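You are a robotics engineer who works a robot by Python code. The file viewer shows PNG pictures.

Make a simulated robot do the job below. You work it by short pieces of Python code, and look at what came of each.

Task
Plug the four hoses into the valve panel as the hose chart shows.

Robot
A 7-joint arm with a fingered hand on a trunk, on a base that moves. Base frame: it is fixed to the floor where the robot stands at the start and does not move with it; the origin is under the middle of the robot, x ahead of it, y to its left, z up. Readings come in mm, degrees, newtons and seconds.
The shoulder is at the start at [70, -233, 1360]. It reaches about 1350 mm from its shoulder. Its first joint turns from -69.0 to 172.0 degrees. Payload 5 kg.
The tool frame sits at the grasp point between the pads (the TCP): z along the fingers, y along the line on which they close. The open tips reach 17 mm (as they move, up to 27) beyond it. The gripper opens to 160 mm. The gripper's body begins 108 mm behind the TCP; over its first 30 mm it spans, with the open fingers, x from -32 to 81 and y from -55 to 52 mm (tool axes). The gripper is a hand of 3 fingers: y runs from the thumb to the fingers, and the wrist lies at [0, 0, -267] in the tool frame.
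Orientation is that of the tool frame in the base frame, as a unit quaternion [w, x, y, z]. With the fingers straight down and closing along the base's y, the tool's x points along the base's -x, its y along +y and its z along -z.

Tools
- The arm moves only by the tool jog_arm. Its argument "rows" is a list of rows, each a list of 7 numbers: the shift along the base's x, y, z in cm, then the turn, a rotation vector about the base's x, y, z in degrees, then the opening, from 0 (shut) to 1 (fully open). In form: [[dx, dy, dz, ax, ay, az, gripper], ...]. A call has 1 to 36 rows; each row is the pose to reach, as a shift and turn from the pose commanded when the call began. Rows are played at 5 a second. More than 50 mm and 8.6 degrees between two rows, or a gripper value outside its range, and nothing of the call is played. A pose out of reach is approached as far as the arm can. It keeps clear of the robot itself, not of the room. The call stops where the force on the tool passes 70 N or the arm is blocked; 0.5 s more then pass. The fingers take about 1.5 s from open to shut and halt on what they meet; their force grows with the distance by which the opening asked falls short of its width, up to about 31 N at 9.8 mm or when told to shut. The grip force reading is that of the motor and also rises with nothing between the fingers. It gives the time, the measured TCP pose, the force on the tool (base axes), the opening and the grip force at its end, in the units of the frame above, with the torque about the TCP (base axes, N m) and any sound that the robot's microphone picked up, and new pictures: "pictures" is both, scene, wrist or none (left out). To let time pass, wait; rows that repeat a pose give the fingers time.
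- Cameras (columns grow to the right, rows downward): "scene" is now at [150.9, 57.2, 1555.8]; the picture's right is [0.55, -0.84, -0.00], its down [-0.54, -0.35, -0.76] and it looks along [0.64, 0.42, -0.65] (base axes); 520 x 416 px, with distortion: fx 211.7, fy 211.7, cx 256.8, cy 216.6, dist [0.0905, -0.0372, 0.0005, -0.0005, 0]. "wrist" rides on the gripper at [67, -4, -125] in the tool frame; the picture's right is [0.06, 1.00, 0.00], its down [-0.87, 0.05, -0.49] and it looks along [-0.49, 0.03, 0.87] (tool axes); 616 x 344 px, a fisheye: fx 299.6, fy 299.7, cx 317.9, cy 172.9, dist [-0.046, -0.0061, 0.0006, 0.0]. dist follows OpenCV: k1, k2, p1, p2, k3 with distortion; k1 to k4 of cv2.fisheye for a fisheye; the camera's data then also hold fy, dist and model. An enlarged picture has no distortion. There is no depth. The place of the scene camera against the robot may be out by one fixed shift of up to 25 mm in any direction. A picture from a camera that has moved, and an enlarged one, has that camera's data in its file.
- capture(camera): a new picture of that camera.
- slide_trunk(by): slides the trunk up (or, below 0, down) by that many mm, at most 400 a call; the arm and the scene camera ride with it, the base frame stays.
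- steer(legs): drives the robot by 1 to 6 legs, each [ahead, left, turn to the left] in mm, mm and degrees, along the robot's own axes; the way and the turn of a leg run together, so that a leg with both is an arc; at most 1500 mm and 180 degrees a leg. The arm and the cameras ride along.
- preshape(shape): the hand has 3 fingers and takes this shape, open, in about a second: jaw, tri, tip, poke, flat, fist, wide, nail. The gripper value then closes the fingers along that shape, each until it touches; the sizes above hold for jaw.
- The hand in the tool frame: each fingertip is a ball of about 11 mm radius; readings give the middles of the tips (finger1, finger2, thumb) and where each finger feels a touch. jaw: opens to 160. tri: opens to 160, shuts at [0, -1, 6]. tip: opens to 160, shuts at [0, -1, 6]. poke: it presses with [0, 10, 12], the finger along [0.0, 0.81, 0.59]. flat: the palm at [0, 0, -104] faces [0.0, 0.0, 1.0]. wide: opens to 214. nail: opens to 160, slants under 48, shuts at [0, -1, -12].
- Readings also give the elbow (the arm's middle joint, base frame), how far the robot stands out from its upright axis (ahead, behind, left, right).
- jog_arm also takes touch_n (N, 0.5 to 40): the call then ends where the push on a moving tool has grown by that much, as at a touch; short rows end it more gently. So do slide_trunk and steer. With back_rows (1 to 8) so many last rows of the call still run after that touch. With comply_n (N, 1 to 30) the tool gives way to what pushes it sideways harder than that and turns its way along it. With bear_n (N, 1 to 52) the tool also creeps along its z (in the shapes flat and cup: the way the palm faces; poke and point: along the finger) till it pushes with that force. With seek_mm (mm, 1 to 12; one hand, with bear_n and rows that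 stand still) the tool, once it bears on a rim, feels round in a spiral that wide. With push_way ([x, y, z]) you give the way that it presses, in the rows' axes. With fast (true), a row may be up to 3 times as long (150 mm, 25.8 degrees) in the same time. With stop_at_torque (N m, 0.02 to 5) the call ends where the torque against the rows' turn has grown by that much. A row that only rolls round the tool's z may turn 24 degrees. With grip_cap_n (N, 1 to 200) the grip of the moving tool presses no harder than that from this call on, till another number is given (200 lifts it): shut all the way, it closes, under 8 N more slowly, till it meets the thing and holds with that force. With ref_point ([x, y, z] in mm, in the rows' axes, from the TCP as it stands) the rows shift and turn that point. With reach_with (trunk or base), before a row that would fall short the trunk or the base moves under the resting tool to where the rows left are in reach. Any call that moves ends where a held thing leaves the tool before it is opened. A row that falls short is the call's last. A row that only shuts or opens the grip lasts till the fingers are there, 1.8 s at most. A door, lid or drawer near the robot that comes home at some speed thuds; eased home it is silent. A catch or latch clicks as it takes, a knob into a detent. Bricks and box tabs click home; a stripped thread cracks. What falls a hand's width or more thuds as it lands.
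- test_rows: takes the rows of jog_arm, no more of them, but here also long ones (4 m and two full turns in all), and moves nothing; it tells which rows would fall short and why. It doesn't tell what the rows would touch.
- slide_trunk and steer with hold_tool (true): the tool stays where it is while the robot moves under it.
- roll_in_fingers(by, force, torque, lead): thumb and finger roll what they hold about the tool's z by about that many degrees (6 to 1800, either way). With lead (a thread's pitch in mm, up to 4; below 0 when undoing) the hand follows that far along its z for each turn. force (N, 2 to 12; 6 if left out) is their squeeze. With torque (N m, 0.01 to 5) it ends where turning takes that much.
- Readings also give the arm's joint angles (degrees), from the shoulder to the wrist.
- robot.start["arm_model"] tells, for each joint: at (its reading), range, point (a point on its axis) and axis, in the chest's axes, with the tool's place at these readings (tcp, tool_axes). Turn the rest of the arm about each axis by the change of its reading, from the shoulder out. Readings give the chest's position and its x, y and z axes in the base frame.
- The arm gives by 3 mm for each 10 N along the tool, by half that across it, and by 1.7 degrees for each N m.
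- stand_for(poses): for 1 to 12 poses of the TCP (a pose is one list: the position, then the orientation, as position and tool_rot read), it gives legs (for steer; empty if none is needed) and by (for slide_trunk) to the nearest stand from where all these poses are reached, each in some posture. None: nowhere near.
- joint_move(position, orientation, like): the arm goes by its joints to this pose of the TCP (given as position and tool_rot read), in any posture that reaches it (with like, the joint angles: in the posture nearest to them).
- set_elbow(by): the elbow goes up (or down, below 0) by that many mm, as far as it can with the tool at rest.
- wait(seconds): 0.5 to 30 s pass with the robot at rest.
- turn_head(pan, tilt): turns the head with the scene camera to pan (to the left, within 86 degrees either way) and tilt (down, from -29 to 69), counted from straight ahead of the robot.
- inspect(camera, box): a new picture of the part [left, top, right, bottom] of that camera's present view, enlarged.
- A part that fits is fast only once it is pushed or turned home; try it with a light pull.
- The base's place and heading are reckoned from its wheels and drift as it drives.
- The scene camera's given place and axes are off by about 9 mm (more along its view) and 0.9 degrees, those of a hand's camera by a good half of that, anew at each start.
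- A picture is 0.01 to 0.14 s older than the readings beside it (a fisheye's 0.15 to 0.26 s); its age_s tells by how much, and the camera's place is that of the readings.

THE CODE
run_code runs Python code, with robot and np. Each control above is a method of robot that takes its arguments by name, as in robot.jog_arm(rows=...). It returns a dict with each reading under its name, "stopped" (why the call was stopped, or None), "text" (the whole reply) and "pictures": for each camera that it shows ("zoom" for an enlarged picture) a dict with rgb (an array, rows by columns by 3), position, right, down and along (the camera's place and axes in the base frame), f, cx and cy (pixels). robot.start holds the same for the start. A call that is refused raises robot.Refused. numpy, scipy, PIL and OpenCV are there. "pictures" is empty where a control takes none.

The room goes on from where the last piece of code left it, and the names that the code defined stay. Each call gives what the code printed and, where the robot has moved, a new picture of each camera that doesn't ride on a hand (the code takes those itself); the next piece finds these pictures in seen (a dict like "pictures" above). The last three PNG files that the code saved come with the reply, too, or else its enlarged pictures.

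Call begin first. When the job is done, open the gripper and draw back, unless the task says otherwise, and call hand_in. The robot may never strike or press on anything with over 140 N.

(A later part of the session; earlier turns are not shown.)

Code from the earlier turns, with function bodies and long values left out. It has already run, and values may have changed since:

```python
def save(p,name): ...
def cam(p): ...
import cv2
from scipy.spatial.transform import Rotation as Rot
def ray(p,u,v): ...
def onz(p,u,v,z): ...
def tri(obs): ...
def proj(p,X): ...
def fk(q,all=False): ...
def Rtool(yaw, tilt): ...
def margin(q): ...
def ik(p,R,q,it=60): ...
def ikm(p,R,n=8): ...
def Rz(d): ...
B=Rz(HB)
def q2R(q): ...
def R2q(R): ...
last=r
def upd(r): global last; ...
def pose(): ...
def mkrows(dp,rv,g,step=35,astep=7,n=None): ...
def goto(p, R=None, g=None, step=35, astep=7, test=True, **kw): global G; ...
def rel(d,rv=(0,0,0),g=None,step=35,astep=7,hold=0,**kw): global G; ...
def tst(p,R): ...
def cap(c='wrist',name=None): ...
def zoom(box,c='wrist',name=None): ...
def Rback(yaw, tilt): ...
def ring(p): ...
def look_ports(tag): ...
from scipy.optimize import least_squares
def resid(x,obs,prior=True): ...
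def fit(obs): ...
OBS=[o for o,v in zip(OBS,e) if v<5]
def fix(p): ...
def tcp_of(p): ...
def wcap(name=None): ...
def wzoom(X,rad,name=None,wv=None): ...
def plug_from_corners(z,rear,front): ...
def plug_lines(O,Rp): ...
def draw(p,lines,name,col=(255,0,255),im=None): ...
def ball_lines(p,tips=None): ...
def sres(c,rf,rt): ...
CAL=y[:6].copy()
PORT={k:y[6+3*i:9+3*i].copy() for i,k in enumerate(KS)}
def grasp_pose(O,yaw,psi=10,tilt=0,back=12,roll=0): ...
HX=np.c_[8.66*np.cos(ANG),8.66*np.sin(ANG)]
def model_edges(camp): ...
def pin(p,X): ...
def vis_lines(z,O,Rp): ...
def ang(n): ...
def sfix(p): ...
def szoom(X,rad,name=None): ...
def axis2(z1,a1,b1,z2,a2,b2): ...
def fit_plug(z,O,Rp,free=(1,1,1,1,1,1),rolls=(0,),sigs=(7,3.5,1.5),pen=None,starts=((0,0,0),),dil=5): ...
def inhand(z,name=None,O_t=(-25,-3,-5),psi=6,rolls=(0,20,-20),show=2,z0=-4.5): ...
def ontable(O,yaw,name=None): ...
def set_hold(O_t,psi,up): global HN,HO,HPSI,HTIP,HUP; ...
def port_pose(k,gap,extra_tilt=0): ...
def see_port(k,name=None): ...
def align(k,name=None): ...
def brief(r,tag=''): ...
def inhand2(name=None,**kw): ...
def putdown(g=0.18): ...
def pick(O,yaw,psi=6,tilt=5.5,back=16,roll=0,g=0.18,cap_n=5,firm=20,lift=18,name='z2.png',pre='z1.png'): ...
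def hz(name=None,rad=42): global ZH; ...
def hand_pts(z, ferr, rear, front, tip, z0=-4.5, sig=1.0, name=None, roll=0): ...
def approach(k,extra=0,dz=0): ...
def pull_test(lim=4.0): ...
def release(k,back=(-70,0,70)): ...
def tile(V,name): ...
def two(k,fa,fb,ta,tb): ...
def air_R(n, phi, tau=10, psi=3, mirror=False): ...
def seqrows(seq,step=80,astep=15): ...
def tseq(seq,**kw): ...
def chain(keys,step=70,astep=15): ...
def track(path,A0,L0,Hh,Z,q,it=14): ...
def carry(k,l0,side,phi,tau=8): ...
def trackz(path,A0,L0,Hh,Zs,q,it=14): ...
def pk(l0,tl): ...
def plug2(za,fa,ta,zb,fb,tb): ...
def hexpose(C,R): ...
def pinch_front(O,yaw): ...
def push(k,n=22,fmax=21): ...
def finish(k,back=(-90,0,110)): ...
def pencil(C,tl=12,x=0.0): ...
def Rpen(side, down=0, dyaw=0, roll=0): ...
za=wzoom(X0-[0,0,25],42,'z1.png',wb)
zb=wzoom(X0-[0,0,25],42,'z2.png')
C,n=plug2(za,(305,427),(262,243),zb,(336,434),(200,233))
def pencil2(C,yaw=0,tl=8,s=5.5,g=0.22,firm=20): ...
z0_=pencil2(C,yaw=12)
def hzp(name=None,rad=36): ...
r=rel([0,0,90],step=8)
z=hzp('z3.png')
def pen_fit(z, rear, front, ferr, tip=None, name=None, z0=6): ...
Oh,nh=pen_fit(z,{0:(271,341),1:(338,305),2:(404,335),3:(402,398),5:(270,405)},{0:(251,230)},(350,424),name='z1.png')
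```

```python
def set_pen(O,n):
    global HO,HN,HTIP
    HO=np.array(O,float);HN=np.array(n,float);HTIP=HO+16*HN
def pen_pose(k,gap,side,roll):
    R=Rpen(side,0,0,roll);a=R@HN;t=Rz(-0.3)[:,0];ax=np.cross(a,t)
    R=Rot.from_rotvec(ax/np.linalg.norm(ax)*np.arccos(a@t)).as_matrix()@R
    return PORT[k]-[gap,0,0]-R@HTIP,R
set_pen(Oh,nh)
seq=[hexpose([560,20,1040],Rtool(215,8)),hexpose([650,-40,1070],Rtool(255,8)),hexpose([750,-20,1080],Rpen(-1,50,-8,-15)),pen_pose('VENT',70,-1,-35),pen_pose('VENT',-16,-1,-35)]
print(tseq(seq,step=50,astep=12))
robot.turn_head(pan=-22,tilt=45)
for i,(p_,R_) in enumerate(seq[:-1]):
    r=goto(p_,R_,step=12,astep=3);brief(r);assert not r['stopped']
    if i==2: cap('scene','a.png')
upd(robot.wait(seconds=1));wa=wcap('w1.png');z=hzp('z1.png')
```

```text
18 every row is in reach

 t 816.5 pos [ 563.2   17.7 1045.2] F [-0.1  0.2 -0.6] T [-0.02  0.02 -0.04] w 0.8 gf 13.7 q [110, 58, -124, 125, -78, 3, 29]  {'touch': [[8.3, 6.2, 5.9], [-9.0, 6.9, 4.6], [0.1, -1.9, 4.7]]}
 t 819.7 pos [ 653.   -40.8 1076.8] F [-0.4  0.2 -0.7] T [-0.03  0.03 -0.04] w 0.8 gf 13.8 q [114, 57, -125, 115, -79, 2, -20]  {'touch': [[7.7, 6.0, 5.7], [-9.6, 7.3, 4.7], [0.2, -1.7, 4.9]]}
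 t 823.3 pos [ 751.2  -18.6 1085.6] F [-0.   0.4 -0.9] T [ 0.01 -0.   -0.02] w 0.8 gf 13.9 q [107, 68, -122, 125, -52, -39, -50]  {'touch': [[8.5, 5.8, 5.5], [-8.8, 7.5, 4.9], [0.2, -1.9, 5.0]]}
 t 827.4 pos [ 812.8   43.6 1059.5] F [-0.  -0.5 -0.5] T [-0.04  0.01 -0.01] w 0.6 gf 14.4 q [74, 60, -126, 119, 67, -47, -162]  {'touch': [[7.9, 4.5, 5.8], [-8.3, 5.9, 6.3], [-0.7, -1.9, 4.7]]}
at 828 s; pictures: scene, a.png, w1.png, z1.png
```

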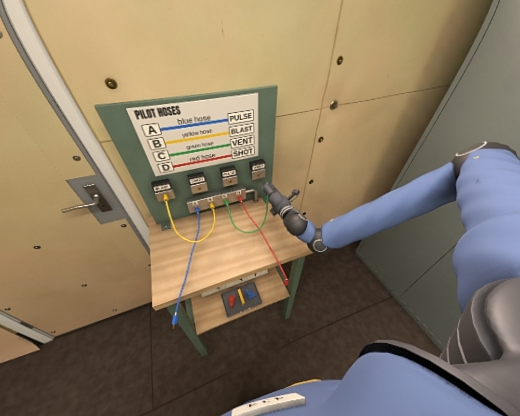

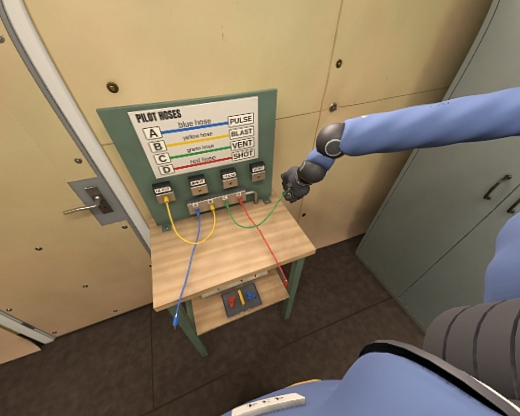

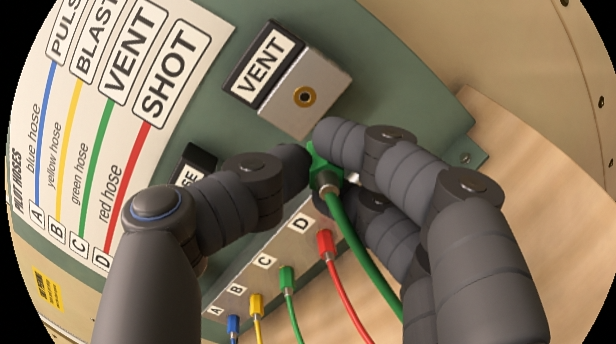

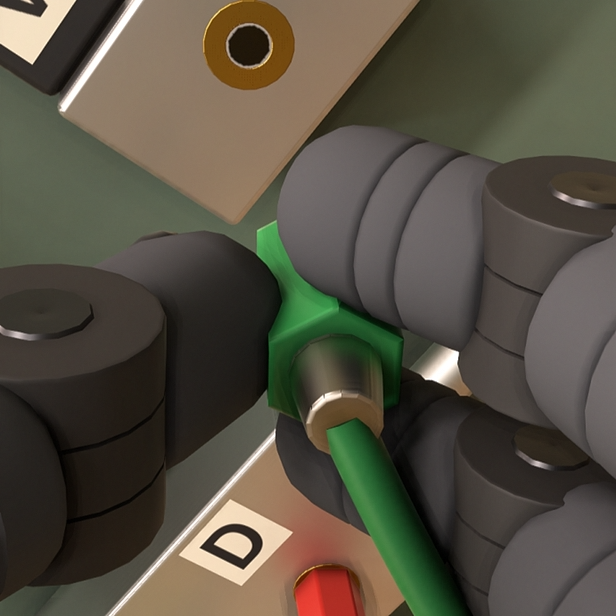

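```python
Oh,nh=pen_fit(z,{0:(270,341),1:(338,306),2:(403,335),3:(400,398),5:(269,406)},{0:(257,230)},(345,424));set_pen(Oh,nh)
p,R=pen_pose('VENT',40,-1,-33)
print(tseq([(p,R),(p+[56,0,0],R)],step=15))
brief(goto(p,R,step=8,astep=3));upd(robot.wait(seconds=1))
d=align('VENT');print(d)
brief(rel(d-[25,0,0],step=5));upd(robot.wait(seconds=1))
d=align('VENT');print(d);z=hzp('z1.png')
zs=szoom(PORT['VENT']-[30,0,0],55,'z3.png')
```

```text
O [ 1.4  3.8 23.4] n [ 0.047 -0.085  0.995] deg x,y [ 2.7 -4.9] tip [ 2.1  2.4 39.3] res [-0.1  0.4 -0.5 -0.2 -0.4  0.6 -0.6  0.6  1.  -0.4  0.1 -0.1  0.5 -0.6
  0.8]
7 every row is in reach

 t 829.6 pos [ 844.6   43.9 1061.3] F [-1.  -0.1  0. ] T [-0.02 -0.02  0.  ] w 0.7 gf 13.9 q [74, 59, -125, 115, 64, -45, -156]  {'touch': [[7.9, 5.0, 6.4], [-8.8, 5.6, 6.3], [0.0, -1.6, 5.1]]}
port seen [ 923.    39.5 1056.6] tip [ 883.7   40.  1056.4] axis [-0.3 -0.1]
[39.32619224 -0.58557592  0.20276479]
 t 831.7 pos [ 858.    44.4 1061.6] F [ 0.4  0.6 -0.8] T [-0.01  0.01  0.  ] w 0.7 gf 14.0 q [75, 58, -125, 113, 62, -46, -154]  {'touch': [[7.5, 5.4, 6.4], [-9.3, 6.3, 6.3], [0.8, -2.7, 4.7]]}
port seen None tip [ 898.3   38.9 1056.4] axis [-0.2  0. ]
[24.7380013   1.58167139 -0.52827767]
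at 833 s; pictures: scene, z1.png, z3.png
```

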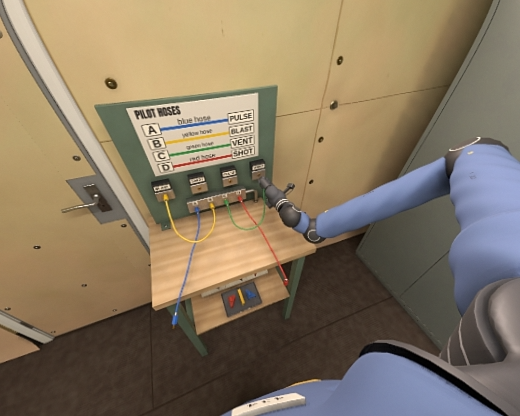

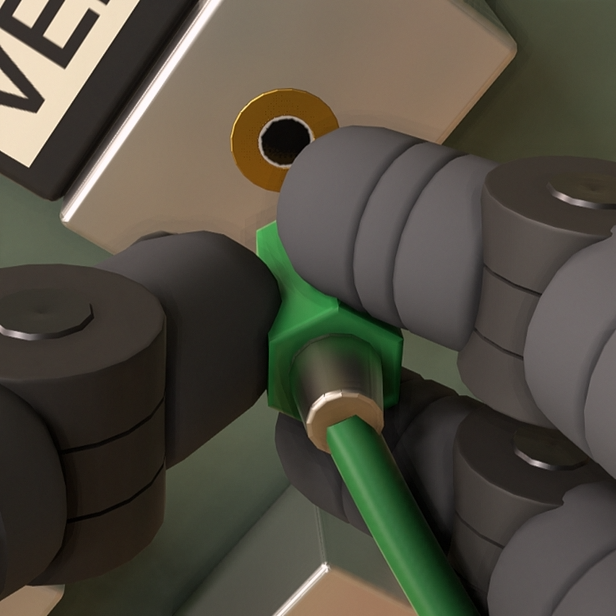

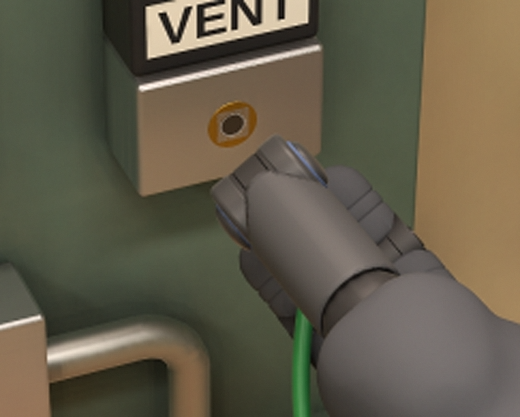

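```python
def arc_port(k,RR=None):
    wv=wcap();z=wzoom(PORT[k],17,None,wv);im=cv2.GaussianBlur(z['rgb'],(5,5),0);hsv=cv2.cvtColor(im,cv2.COLOR_RGB2HSV)
    m=((hsv[...,1]>165)&(hsv[...,0]>12)&(hsv[...,0]<28)&(hsv[...,2]>45)).astype(np.uint8);m=cv2.morphologyEx(m,cv2.MORPH_OPEN,np.ones((5,5),np.uint8))
    cs,_=cv2.findContours(m,cv2.RETR_EXTERNAL,cv2.CHAIN_APPROX_NONE)
    if not cs: return None,z
    c=max(cs,key=len)[:,0].astype(float);X=[]
    for u in c[::3]:
        o,d=ray(z,*u);X.append((o+d*(PORT[k][0]-o[0])/d[0])[1:])
    X=np.array(X);RR=RR or RING;best=None
    for dl in np.arange(-5,5.01,.2):
        for dz in np.arange(-5,5.01,.2):
            cc=PORT[k][1:]+[dl,dz];e=np.linalg.norm(X-cc,axis=1)-RR;s=np.sum(np.exp(-(e/.25)**2))-3*np.sum(e>.7)
            if best is None or s>best[0]: best=(s,cc)
    inl=np.abs(np.linalg.norm(X-best[1],axis=1)-RR)<.4
    cc=least_squares(lambda c:np.linalg.norm(X[inl]-c,axis=1)-RR,best[1]).x
    th=np.arctan2(*(X[inl]-cc).T[::-1]);span=len(set(np.round(th/0.175).astype(int)))*10
    print('arc deg',span)
    return np.r_[PORT[k][0],cc],z
RING=np.median([o['size']/2*((B@PORT[o['k']]-o['pos']-o['Rc']@CAL[3:])@o['Rc'][:,2]) for o in OBS if np.linalg.norm(o['d'][:2])<.35]);print(RING)
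def align2(k):
    X,z=arc_port(k);P,Rt=tcp_of(z);tip=P+Rt@HTIP
    print('port',None if X is None else X.round(1),'tip',tip.round(1),'axis',ang(Rt@HN));return X-tip,z
d,z=align2('VENT');print(d.round(1))
rel([d[0]-13,d[1],d[2]],step=4,touch_n=3);upd(robot.wait(seconds=.7))
d,z=align2('VENT');print(d.round(1));save(z,'z2.png');z=hzp('z1.png')
```

```text
9.025238455003677
arc deg 270
port [ 923.    39.2 1056.8] tip [ 898.3   38.9 1056.4] axis [-0.2  0. ]
[24.7  0.3  0.4]
arc deg 210
port [ 923.    38.4 1054.8] tip [ 909.4   38.8 1055.6] axis [-0.3 -0.1]
[13.6 -0.4 -0.8]
at 835 s; pictures: scene, z2.png, z1.png
```

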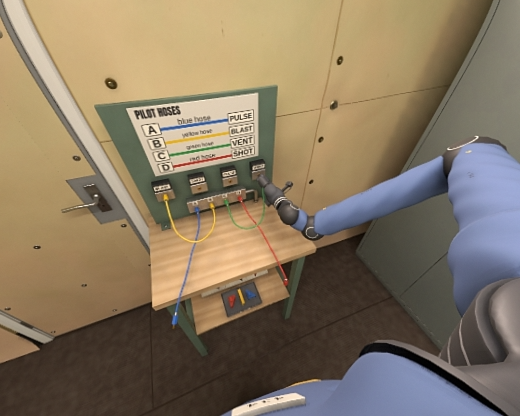

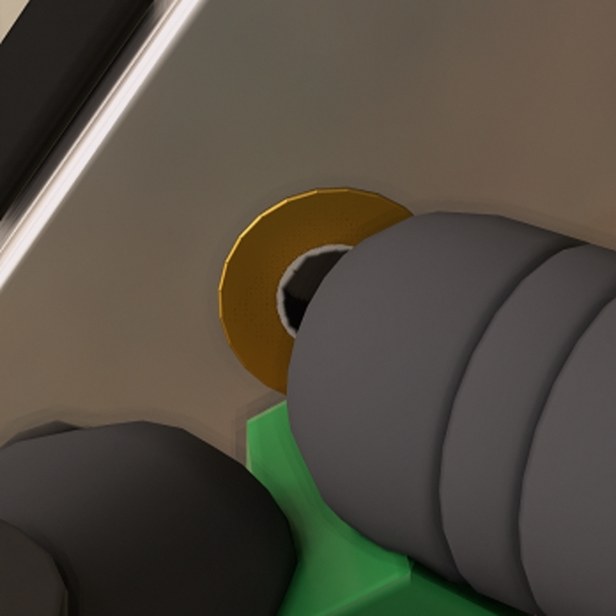

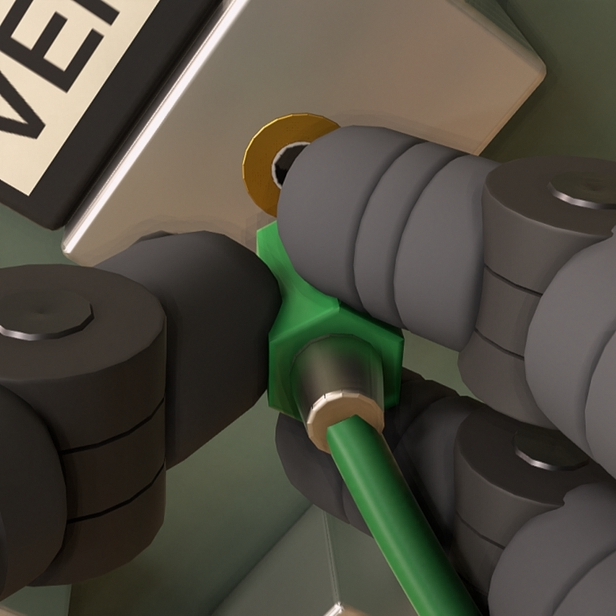

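```python
rel([9,-0.2,-0.4],step=3,touch_n=2.5);upd(robot.wait(seconds=.7))
d,z=align2('VENT');print(d.round(1))
r=rel([12,0,0],step=1.0,touch_n=2.5);brief(r);upd(robot.wait(seconds=.7));brief(last)
d,z=align2('VENT');print(d.round(1));save(z,'z2.png');z=hzp('z1.png')
```

```text
arc deg 140
port [ 923.    39.5 1055.9] tip [ 919.2   40.  1056.3] axis [-0.3 -0.1]
[ 3.8 -0.5 -0.4]
 t 838.2 pos [ 882.7   42.5 1062.5] F [ 0.5 -1.8 -0.7] T [-0.03 -0.   -0.03] w 0.3 gf 13.4 q [76, 58, -124, 111, 58, -46, -150] STOP:stopped in row 6: the force on the tool changed by as much a {'touch': [[8.4, 4.5, 6.0], [-9.1, 6.2, 6.3], [-0.3, -3.1, 5.2]]}
 t 838.9 pos [ 883.3   43.9 1060.2] F [ 0.4 -1.1 -0.2] T [-0.02 -0.04 -0.03] w 0.3 gf 14.0 q [76, 58, -124, 111, 58, -46, -150]  {'touch': [[7.6, 5.4, 6.4], [-9.3, 5.6, 5.5], [0.0, -2.4, 4.1]]}
arc deg 130
port [ 923.    40.9 1056. ] tip [ 921.5   40.8 1056.5] axis [-0.3  0. ]
[ 1.6  0.1 -0.5]
at 839 s; pictures: scene, z2.png, z1.png
```

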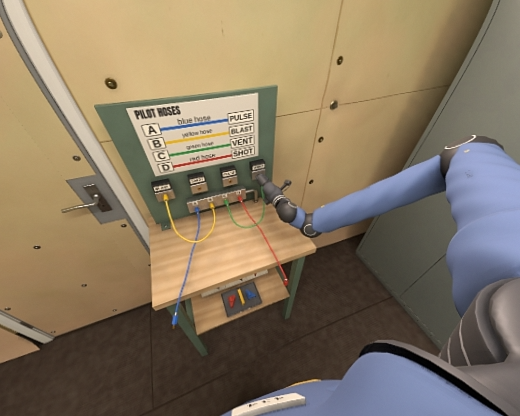

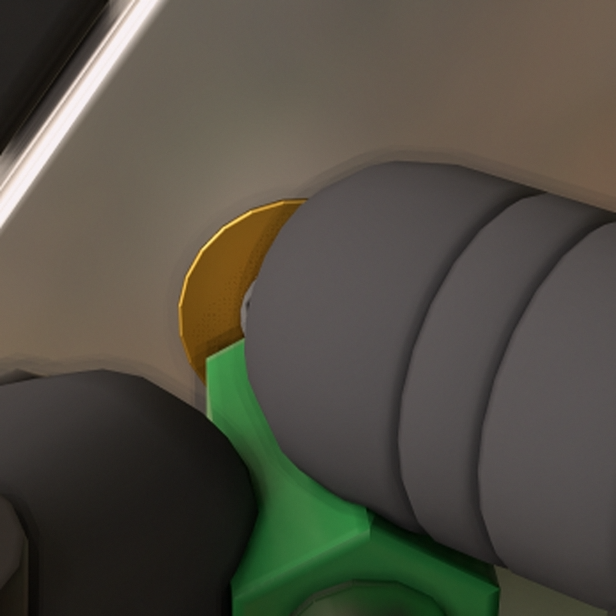

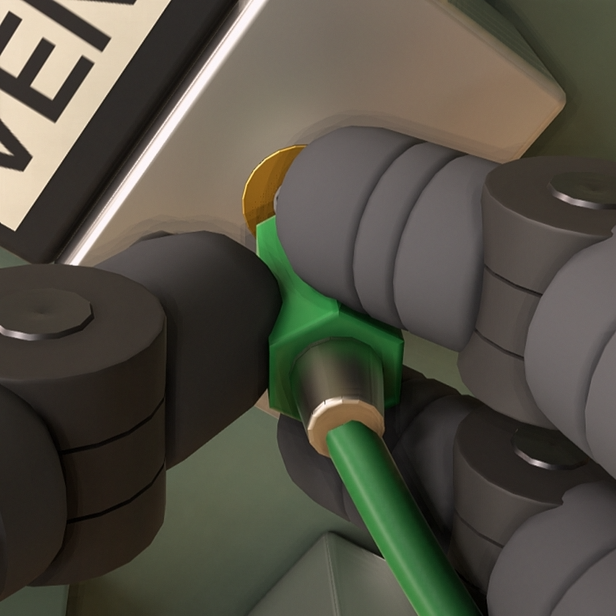

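```python
r=rel([0,-1.2,0.3],hold=3);brief(r)
r=rel([8,0,0],step=1.0,touch_n=3);brief(r);upd(robot.wait(seconds=.7));brief(last)
d,z=align2('VENT');print(d.round(1));save(z,'z2.png');z=hzp('z1.png')
```

```text
t 839.7 pos [ 882.8   44.  1061.6] F [-0.2  0.2 -0.1] T [-0.   -0.02 -0.03] w 0.3 gf 13.7 q [76, 58, -124, 111, 58, -46, -150]  {'touch': [[7.9, 4.6, 5.1], [-8.7, 6.1, 6.0], [0.5, -2.7, 6.1]]}
 t 841.3 pos [ 885.1   42.3 1062.1] F [-0.1 -0.5  0.5] T [-0.03  0.02  0.03] w 0.6 gf 19.7 q [76, 58, -124, 110, 58, -46, -150] STOP:stopped in row 6: the force on the tool changed by as much a {'touch': [[8.0, 4.1, 4.5], [-8.7, 5.9, 4.9], [0.4, -1.7, 4.7]]}
 t 842.0 pos [ 884.7   42.2 1062. ] F [-1.7  0.7 -0.3] T [-0.03 -0.    0.  ] w 0.1 gf 13.5 q [76, 58, -124, 110, 58, -46, -150]  {'touch': [[7.7, 5.1, 6.1], [-9.3, 6.4, 6.0], [-0.8, -2.0, 5.5]]}
arc deg 120
port [ 923.    38.1 1056.7] tip [ 924.5   36.8 1057.1] axis [-0.3  0. ]
[-1.5  1.3 -0.5]
at 842 s; pictures: scene, z2.png, z1.png
```

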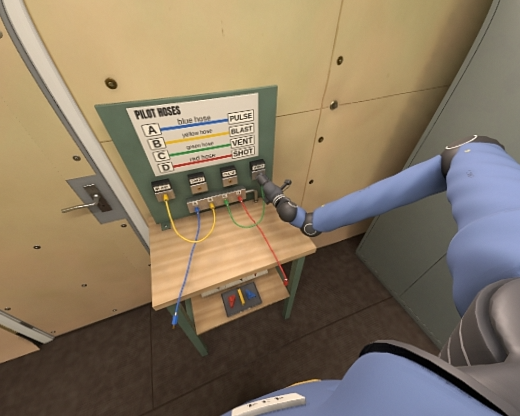

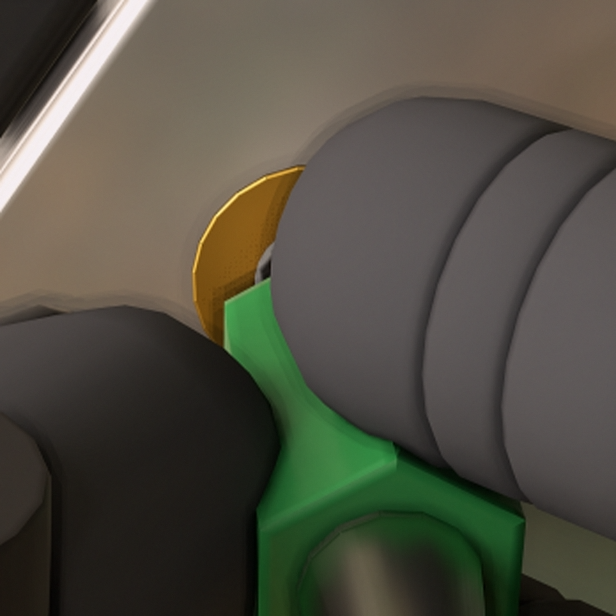

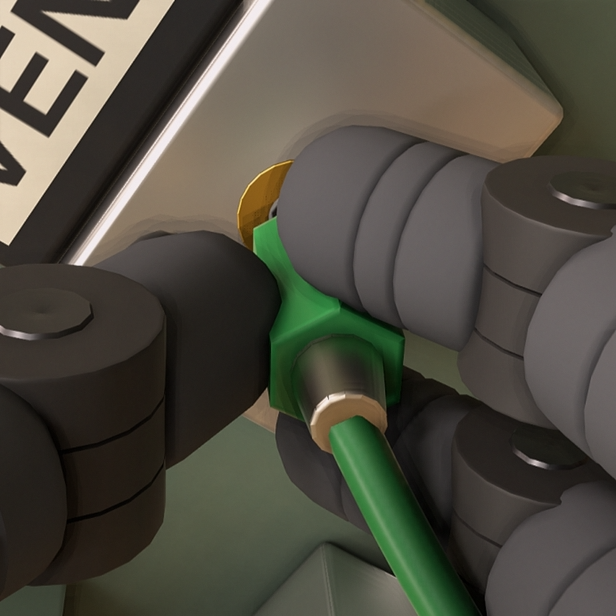

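```python
rel([0,0.5,-0.2])
r=push('VENT',n=7,fmax=7);d,z=align2('VENT');print(d.round(1));save(z,'z2.png');z=hzp('z1.png')
```

```text
0 depth 1.4 [-3.   0.5  1.4] 0.1 20.1  
1 depth 1.5 [-2.9  0.  -0.2] 0.1 20.2  
2 depth 3.9 [-2.2  0.1  0.1] 0.2 20.1  
3 depth 3.5 [-3.5  1.  -0.4] 0.2 20.4  
4 depth 5.0 [-3.1  0.5 -1.1] 0.2 20.3  
5 depth 6.0 [-3.3  0.3  0.1] 0.2 20.3  
6 depth 6.2 [-4.5  0.1  0.1] 0.2 20.2  
 t 848.7 pos [ 890.3   43.  1061.2] F [-4.5  0.1  0.1] T [-0.02  0.07 -0.08] w 0.2 gf 20.2 q [76, 57, -123, 110, 57, -46, -149]  {'touch': [[7.9, 4.7, 4.3], [-8.5, 5.7, 6.0], [-0.3, -2.1, 4.7]]}
arc deg 90
port [ 923.    39.9 1056.1] tip [ 929.7   38.9 1057. ] axis [-0.3 -0.1]
[-6.7  1.  -0.8]
at 849 s; pictures: scene, z2.png, z1.png
```

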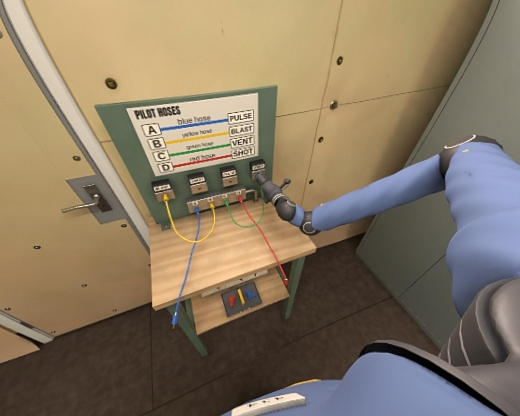

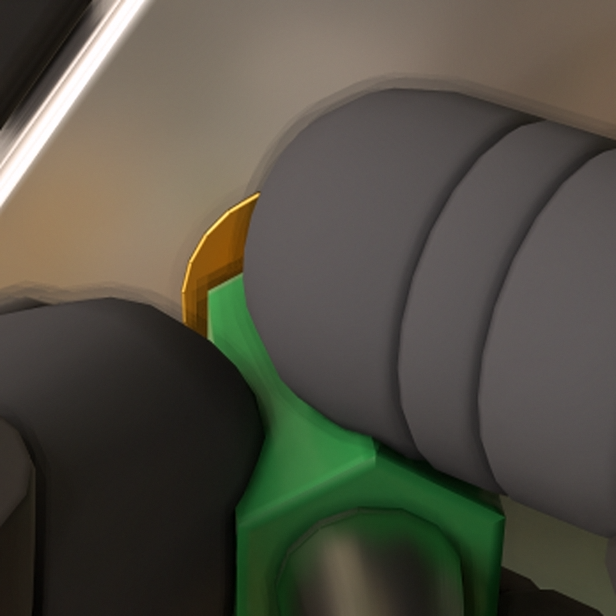

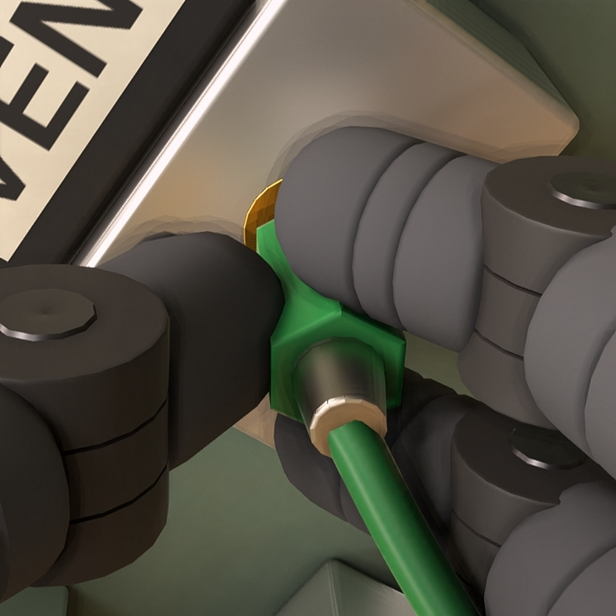

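```python
r=push('VENT',n=16,fmax=21);z=hzp('z1.png')
```

```text
0 depth 7.0 [-7.  -0.2  0.5] 0.3 20.7  
1 depth 8.1 [-7.7 -0.8  2.2] 0.4 20.1  
2 depth 8.4 [-8.6  0.1  0.7] 0.4 19.7  
3 depth 10.0 [-12.1  -1.3   0.9] 0.3 20.0  
4 depth 10.3 [-12.6  -0.3   2.2] 0.3 20.2  
5 depth 10.5 [-12.9  -0.2   0.1] 0.4 19.8  
6 depth 10.9 [-9.   0.7  0.7] 0.4 19.9 snap 
 t 855.0 pos [ 894.9   43.3 1062.6] F [-9.   0.7  0.7] T [ 0.02  0.07 -0.01] w 0.4 gf 19.9 q [76, 57, -123, 109, 56, -46, -148]  {'touch': [[8.1, 5.1, 5.6], [-9.7, 6.3, 6.1], [0.0, -2.1, 5.2]], 'heard': 'snap'}
at 855 s; pictures: scene, z1.png
```

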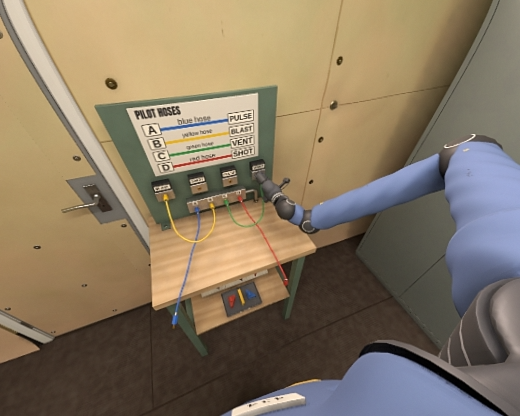

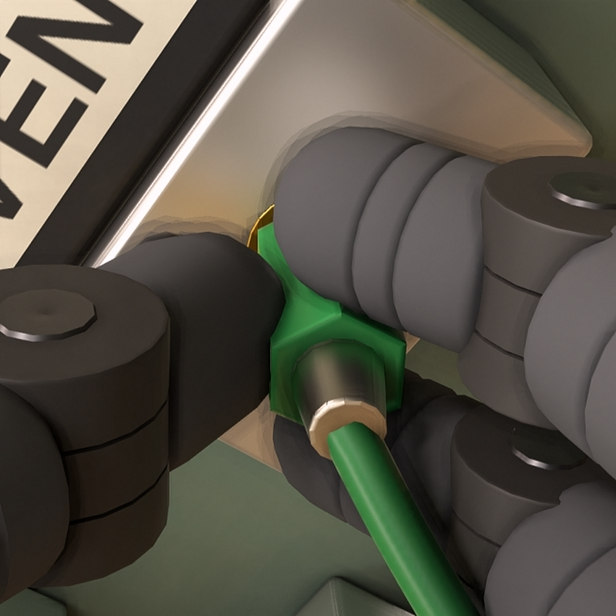

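```python
for i in range(3):
    r=rel([1.0,0,0],hold=2);brief(r)
    if (B.T@np.array(r['force']))[0]<-13: break
def release_pen(k):
    r=rel([0,0,0],g=0.3,hold=3);brief(r)
    xd=B.T@pose()[1][:,0]
    r=rel(np.array([-22,0,0])+12*xd,step=6,touch_n=4);assert not r['stopped']
    r=rel(np.array([-45,0,0])+55*xd,step=8,touch_n=4);brief(r);assert not r['stopped']
    upd(robot.wait(seconds=.5));wa=wcap('w1.png');return wzoom(PORT[k]-[18,0,0],45,'z1.png',wa)
if pull_test(): release_pen('VENT')
```

```text
t 855.7 pos [ 897.7   43.5 1062.3] F [-10.3  -0.2   0.3] T [0.02 0.07 0.01] w 0.4 gf 19.7 q [76, 57, -123, 109, 55, -46, -148]  {'touch': [[7.4, 5.7, 5.2], [-9.1, 5.7, 5.5], [-0.2, -2.1, 5.0]]}
 t 856.4 pos [ 898.3   43.5 1062.4] F [-11.6  -0.2   0.1] T [-0.03  0.06 -0.01] w 0.4 gf 20.3 q [76, 57, -123, 109, 55, -46, -148]  {'touch': [[8.2, 4.7, 4.6], [-9.0, 6.1, 5.1], [0.3, -2.3, 5.3]]}
 t 857.1 pos [ 896.9   43.  1062.5] F [-13.7  -0.5   2.7] T [-0.02  0.08 -0.03] w 0.4 gf 19.8 q [76, 57, -123, 109, 55, -46, -148]  {'touch': [[8.2, 5.1, 5.6], [-9.0, 6.1, 5.6], [-0.4, -2.0, 5.7]]}
pull 896.9 [-12.8  -0.8   1.9]  
pull 896.9 [-9.8 -1.3  0. ]  
pull 896.7 [-8.2 -0.6 -0.4]  
pull 896.6 [-5.4 -0.8  1. ]  
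pull 896.5 [-3.4 -1.2 -0.5]  
pull 896.5 [-0.1 -0.2 -1.4]  
pull 896.3 [ 3.2  0.9 -0.9]  
pull 896.2 [ 6.  -0.6 -1.9]  
 t 865.2 pos [ 896.2   43.2 1062.4] F [-0.4 -1.   0.8] T [ 0.02  0.01 -0.03] w 47.8 gf 0.0 q [75, 57, -123, 109, 56, -46, -148]  {}
 t 869.9 pos [ 832.8  -12.4 1099.4] F [-0.3 -0.8 -0.6] T [-0.02  0.01  0.01] w 47.8 gf 0.0 q [79, 67, -126, 118, 56, -42, -151]  {}
at 870 s; pictures: scene, w1.png, z1.png
```

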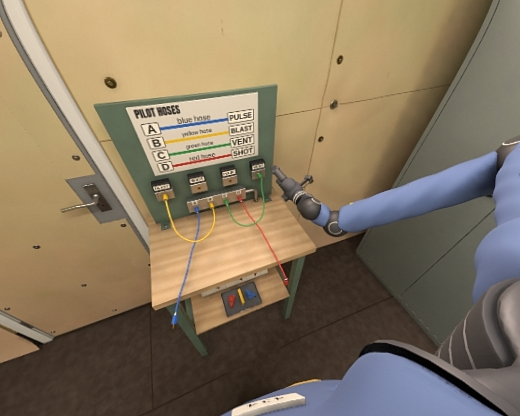

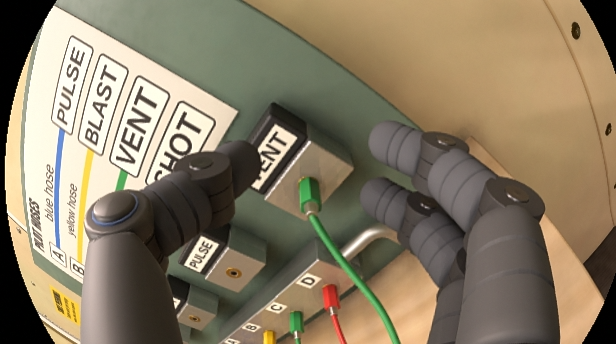

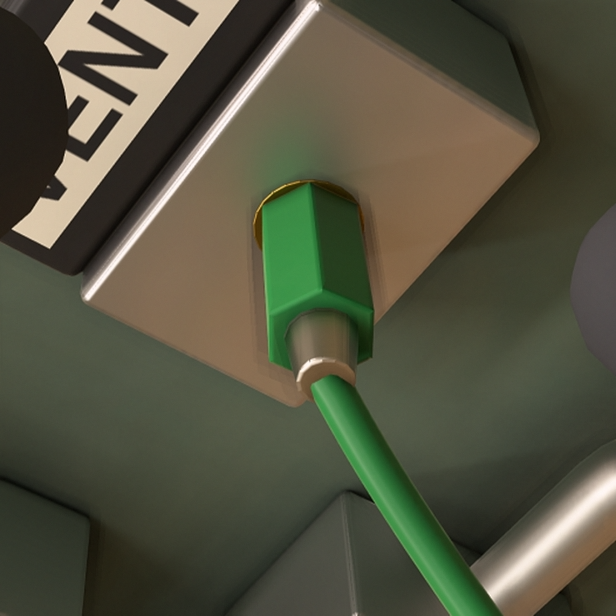

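```python
seq=[hexpose([750,-40,1130],Rpen(-1,50,-8,-15)),hexpose([650,-20,1090],Rtool(250,8)),([500,60,1020],Rback(20,0)),([490,170,970],Rback(0,0))]
print(tseq(seq,step=50,astep=12))
for p_,R_ in seq:
    r=goto(p_,R_,g=0.9,step=25,astep=5);brief(r);assert not r['stopped']
upd(robot.wait(seconds=.5));wb=wcap('w1.png')
X0=np.array([493,95,835.]);za=wzoom(X0-[0,0,25],42,'z1.png',wb)
brief(goto([455,90,890],Rback(0,12),g=0.4,step=20));upd(robot.wait(seconds=1))
zb=wzoom(X0-[0,0,25],42,'z2.png')
```

```text
18 every row is in reach

 t 872.9 pos [ 748.8  -41.5 1135.7] F [ 1.  -0.3  0.2] T [ 0.02 -0.04  0.03] w 144.5 gf 0.0 q [105, 72, -111, 126, -60, -35, -51]  {}
 t 875.4 pos [ 654.   -17.7 1097.3] F [-0.4  0.6  0.5] T [0.03 0.1  0.04] w 144.5 gf 0.2 q [119, 54, -128, 116, -78, 7, -13]  {}
 t 877.9 pos [ 501.2   59.6 1019.8] F [-0.6  0.1 -1. ] T [ 0.01 -0.    0.02] w 144.5 gf 0.0 q [111, 61, -127, 137, -70, -7, 51]  {}
 t 879.4 pos [488.9 170.3 970. ] F [-0.4  0.2 -0.9] T [-0.   -0.01 -0.01] w 144.5 gf 0.1 q [102, 46, -125, 137, -65, -14, 86]  {}
 t 881.5 pos [454.8  89.8 890.8] F [-0.2 -0.2 -0.1] T [ 0.    0.   -0.01] w 66.9 gf 0.9 q [86, 62, -123, 139, -61, -40, 69]  {}
at 882 s; pictures: scene, w1.png, z1.png, z2.png
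```

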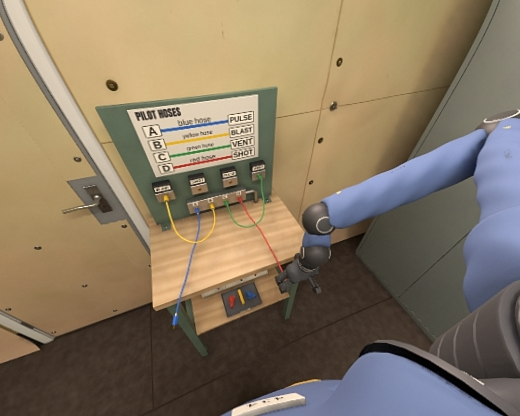

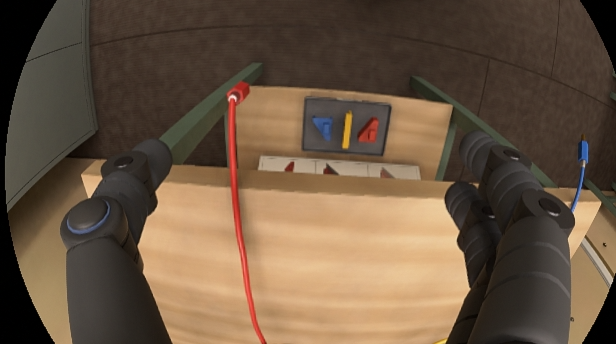

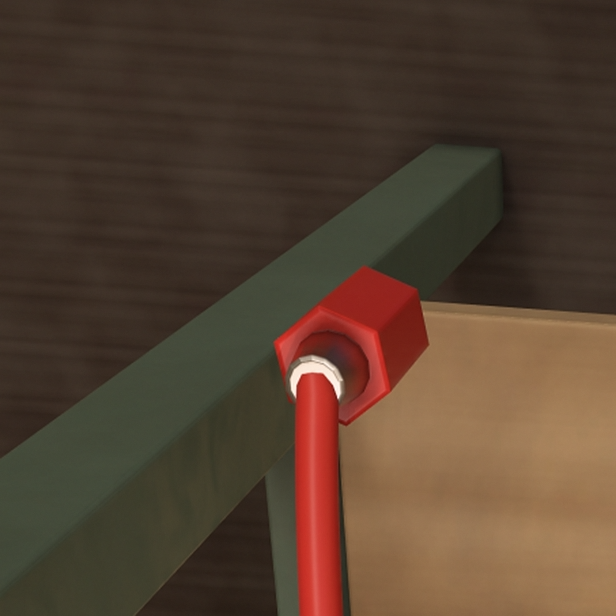

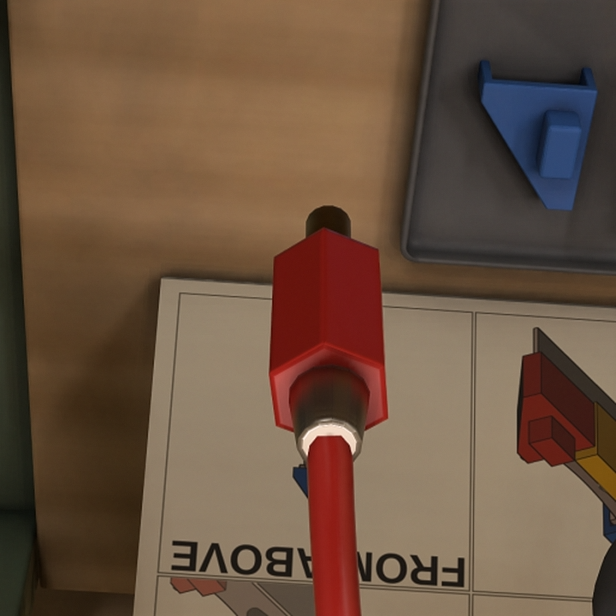

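```python
F,e=tri([(za,316,383),(zb,330,443)]);print(F,e);CR_=F-[0,0,24]
set_pen([1.5,4,26],[0.05,0,0.9987])
for nm,mid,ro in [('a',[Rback(-20,10),Rback(-25,30),Rback(-15,60)],0),('b',[Rback(0,15),Rback(0,40),Rback(0,65)],0),('c',[Rback(-20,10),Rback(-20,35),Rpen(1,25,0,-40)],15),('d',[Rback(0,10),Rback(0,40),Rback(0,70)],-40)]:
    seq=[hexpose([505,110,950],Rback(0,5)),hexpose([545,280,985],mid[0]),hexpose([640,390,1050],mid[1]),hexpose([750,390,1085],mid[2]),pen_pose('SHOT',70,1,ro),pen_pose('SHOT',-16,1,ro)]
    print(nm,tseq(seq,step=50,astep=10).strip()[:260])
```

```text
[492.88353892  98.46862158 837.6041195 ] [0.4, 0.4]
a 26 would fall short: row 16, 17, 18, 19, 20, 21, 22, 23, 24, 25 (row 16: joint 5, 7 at its end (1 is at the shoulder); short by 3.0 mm and 4.0 degrees; another posture of the arm reaches the last pose; with reach_with the robot looks for a place from which the
b 25 would fall short: row 14, 15, 16, 17, 18, 19, 20, 21 (row 14: joint 3, 5 at its end (1 is at the shoulder); short by 5.0 mm and 5.0 degrees; another posture of the arm reaches the last pose; with reach_with the robot looks for a place from which the rows ar
c 24 would fall short: row 14, 15, 16, 17, 18, 19, 20, 23, 24 (row 14: joint 5, 7 at its end (1 is at the shoulder); short by 14.0 mm and 8.0 degrees; another posture of the arm reaches the last pose; with reach_with the robot looks for a place from which the ro
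d 21 would fall short: row 13, 14, 15, 16, 17, 18, 19, 20, 21 (row 13: joint 3, 5 at its end (1 is at the shoulder); short by 25.0 mm and 7.0 degrees; another posture of the arm reaches the last pose; with reach_with the robot looks for a place from which the ro
at 882 s; pictures: scene
```

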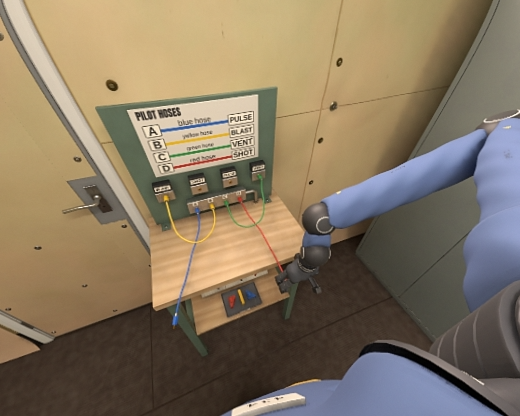

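```python
def redpath(ro,mid): return [hexpose([505,110,950],Rback(0,5)),hexpose([545,280,985],mid[0]),hexpose([640,390,1050],mid[1]),hexpose([750,390,1085],mid[2]),pen_pose('SHOT',70,1,ro),pen_pose('SHOT',-16,1,ro)]
MIDS=dict(a=[Rback(-20,10),Rback(-25,30),Rback(-15,60)],b=[Rback(0,15),Rback(0,40),Rback(0,65)],e=[Rback(15,15),Rback(25,40),Rback(20,65)])
for L0,Z in [(400,1510),(400,1350),(400,1200),(600,1510),(600,1350),(680,1450)]:
    o=[]
    for nm,mid in MIDS.items():
        m,qs=track(chain(redpath(0,mid),70,14),0,L0,0,Z,[100,50,-123,135,-65,-20,75]);o.append((nm,round(m),qs[-1].round().astype(int).tolist()))
    print(L0,Z,o)
```

```text
400 1510 [('a', -11, [102, -11, -147, 116, -84, -59, 172]), ('b', -14, [103, -13, -147, 119, -84, -67, 172]), ('e', 11, [17, 18, -48, 98, 48, -23, 11])]
400 1350 [('a', -21, [117, -6, -143, 127, -84, -58, 172]), ('b', -9, [118, -8, -147, 129, -84, -65, 172]), ('e', 3, [22, 17, -44, 111, 49, -37, 0])]
400 1200 [('a', -21, [128, 5, -134, 131, -84, -57, 172]), ('b', -25, [127, 2, -140, 133, -84, -66, 172]), ('e', 1, [28, 10, -37, 118, 51, -49, -15])]
600 1510 [('a', -11, [106, 23, -147, 125, -47, -80, 132]), ('b', 8, [23, 42, -57, 101, 47, -27, 35]), ('e', 10, [18, 39, -49, 102, 43, -25, 32])]
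600 1350 [('a', -16, [121, 38, -147, 134, -10, -76, 97]), ('b', 0, [35, 49, -63, 114, 47, -43, 35]), ('e', 2, [31, 48, -56, 114, 45, -41, 33])]
680 1450 [('a', 1, [34, 54, -70, 105, 48, -33, 47]), ('b', 5, [27, 52, -59, 106, 44, -30, 44]), ('e', 9, [24, 51, -55, 106, 42, -29, 42])]
at 882 s; pictures: none, as the robot has not moved
```

```python
C3=[[545,280,985],[640,390,1050],[750,390,1085]]
def rp(mid,ro,pts=C3): return [hexpose([505,110,950],Rback(0,5))]+[hexpose(c,m) for c,m in zip(pts,mid)]+[pen_pose('SHOT',70,1,ro),pen_pose('SHOT',-16,1,ro)]
cands={'e':rp(MIDS['e'],0),
 'f':rp([Rback(20,20),Rback(35,50),Rback(30,80)],0),
 'g':rp([Rback(10,40),Rback(15,75),Rpen(1,0,15,-30)],0,[[560,170,1000],[640,300,1060],[750,370,1085]]),
 'h':rp([Rback(0,45),Rpen(1,10,15,-50),Rpen(1,0,10,0)],15,[[560,130,1000],[620,260,1070],[750,370,1085]]),
 'i':rp([Rtool(150,15),Rtool(100,55),Rpen(1,10,45,-10)],15)}
for nm,seq in cands.items(): print(nm,tseq(seq,step=50,astep=11).strip()[:230])
```

```text
e 25 every row is in reach
f 24 every row is in reach
g 22 would fall short: row 6, 7, 8, 9 (row 6: joint 3, 4 at its end (1 is at the shoulder); short by 22.0 mm and 9.0 degrees; another posture of the arm reaches the last pose; with reach_with the robot looks for a place from which t
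h 20 would fall short: row 5, 6, 7, 8, 9, 10, 11 (row 5: joint 3, 4 at its end (1 is at the shoulder); short by 9.0 mm and 5.0 degrees; another posture of the arm reaches the last pose; with reach_with the robot looks for a place fr
i 29 every row is in reach
at 882 s; pictures: scene
```

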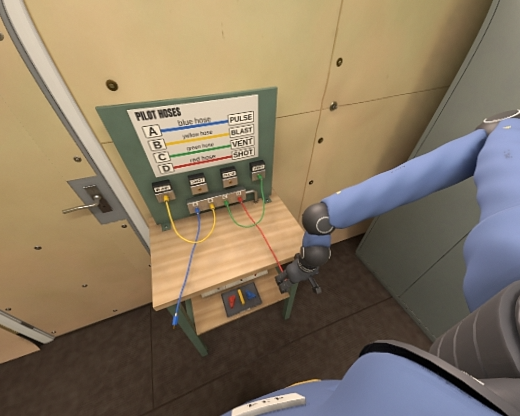

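```python
z0_=pencil2(CR_,yaw=0,tl=10,s=4.5)
```

```text
[492.33405373  96.96862158 824.09979011] 5 every row is in reach

 t 885.8 pos [449.5  96.2 827.8] F [-0.1 -1.4 -0.9] T [ 0.02  0.03 -0.01] w 36.0 gf 0.0 q [79, 59, -124, 133, -54, -42, 64]  {}
 t 888.9 pos [493.3  95.1 824.4] F [ 1.  -0.3  0. ] T [0.01 0.01 0.02] w 36.0 gf 0.1 q [81, 58, -123, 129, -54, -38, 62]  {}
[1.28962954 1.32298138 7.32751736]
at 890 s; pictures: scene, z1.png
```

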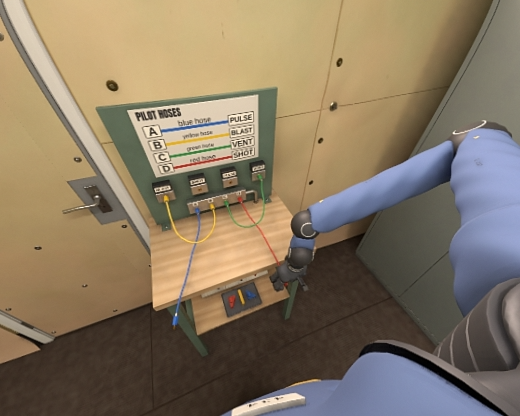

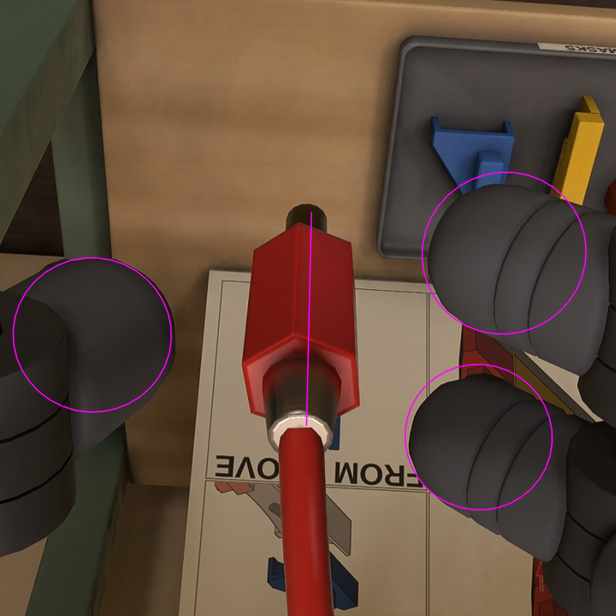

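```python
r=rel([0,0,0],g=0,hold=5,grip_cap_n=6);brief(r);z1_=hzp('z1.png')
r=rel([0,0,0],g=0,hold=3,grip_cap_n=12);r=rel([0,0,0],g=0,hold=3,grip_cap_n=20);upd(robot.wait(seconds=1));brief(last);print(last['fingertips'])
brief(goto(*hexpose([505,110,950],Rback(0,5)),step=10,astep=3));upd(robot.wait(seconds=.5));z=hzp('z3.png')
print(tseq(cands['i'][1:],step=50,astep=11))
```

```text
t 892.5 pos [493.2  95.1 824.4] F [ 0.2 -0.6  1.3] T [ 0.01  0.01 -0.01] w 1.9 gf 4.4 q [81, 58, -123, 129, -54, -38, 62]  {'touch': [[8.9, 6.4, 7.6], [-9.0, 5.9, 5.7], [-0.4, -2.8, 4.5]]}
 t 895.4 pos [493.2  95.1 824.4] F [ 0.2 -0.9  0.8] T [-0.01  0.    0.  ] w 0.0 gf 13.8 q [81, 58, -123, 129, -54, -38, 62]  {'touch': [[9.0, 6.4, 9.9], [-8.4, 6.6, 4.5], [-1.2, -0.5, 4.8]]}
[[14.8, 7.7, 5.8], [-15.0, 8.9, 5.8], [0.0, -11.0, 2.9]]
 t 898.6 pos [504.4 106.9 956.1] F [ 0.1 -1.4  0.2] T [-0.02  0.01  0.  ] w 0.0 gf 14.0 q [92, 58, -117, 135, -70, -22, 74]  {'touch': [[7.4, 8.3, 3.0], [-9.5, 6.7, 5.4], [-1.3, 0.3, 5.1]]}
27 every row is in reach
at 899 s; pictures: scene, z1.png, z3.png
```

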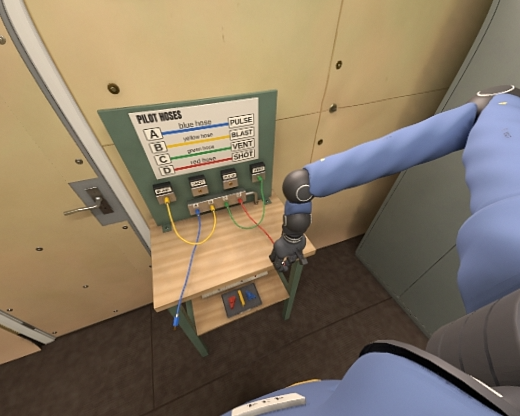

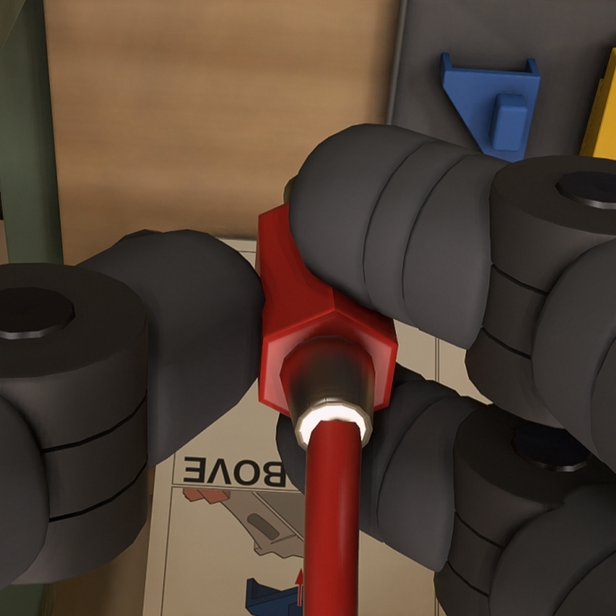

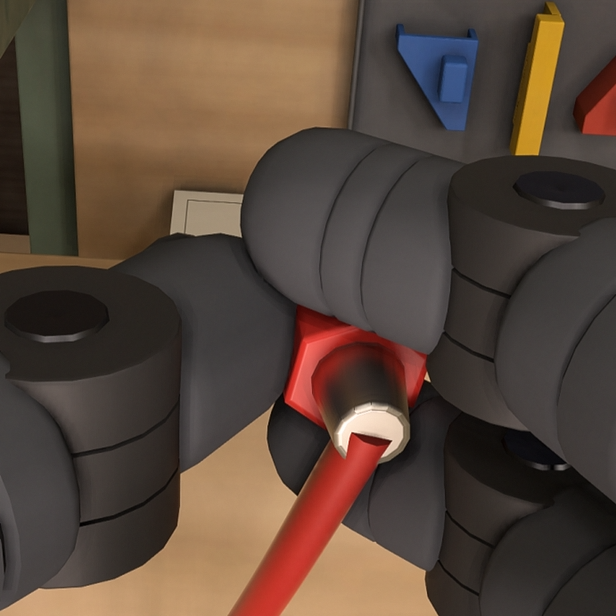

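```python
print(last['fingertips'])
brief(goto([492,96,824],Rback(0,10),step=10,astep=3))
rel([0,0,0],g=0.1,hold=3,grip_cap_n=5);rel([0,0,0],g=0.3,hold=3);upd(robot.wait(seconds=2));za=wzoom(CR_,42,'z1.png')
r=rel([-45,0,15],step=6,touch_n=3)
brief(goto([470,170,900],Rback(0,8),g=0.9,step=20));upd(robot.wait(seconds=2));zb=wzoom(CR_,42,'z2.png')
```

```text
[[15.0, 5.3, 3.6], [-15.0, 8.9, 5.8], [-0.5, -9.3, 3.8]]
 t 902.4 pos [492.5  97.5 823.2] F [ 0.5 -0.3  0.1] T [-0.01  0.01 -0.01] w 0.0 gf 14.1 q [78, 58, -120, 128, -53, -39, 60]  {'touch': [[8.2, 9.5, -1.1], [-8.5, 10.1, -2.3], [1.6, 2.4, 2.5]]}
 t 911.2 pos [472.2 168.8 897.6] F [ 5.9 -1.3  0.1] T [ 0.05  0.06 -0.42] w 148.9 gf 0.1 q [83, 49, -118, 136, -68, -35, 84]  {'touch': [[8.3, 84.5, -3.6], [-7.9, 83.6, -4.4], None]}
at 913 s; pictures: scene, z1.png, z2.png
```

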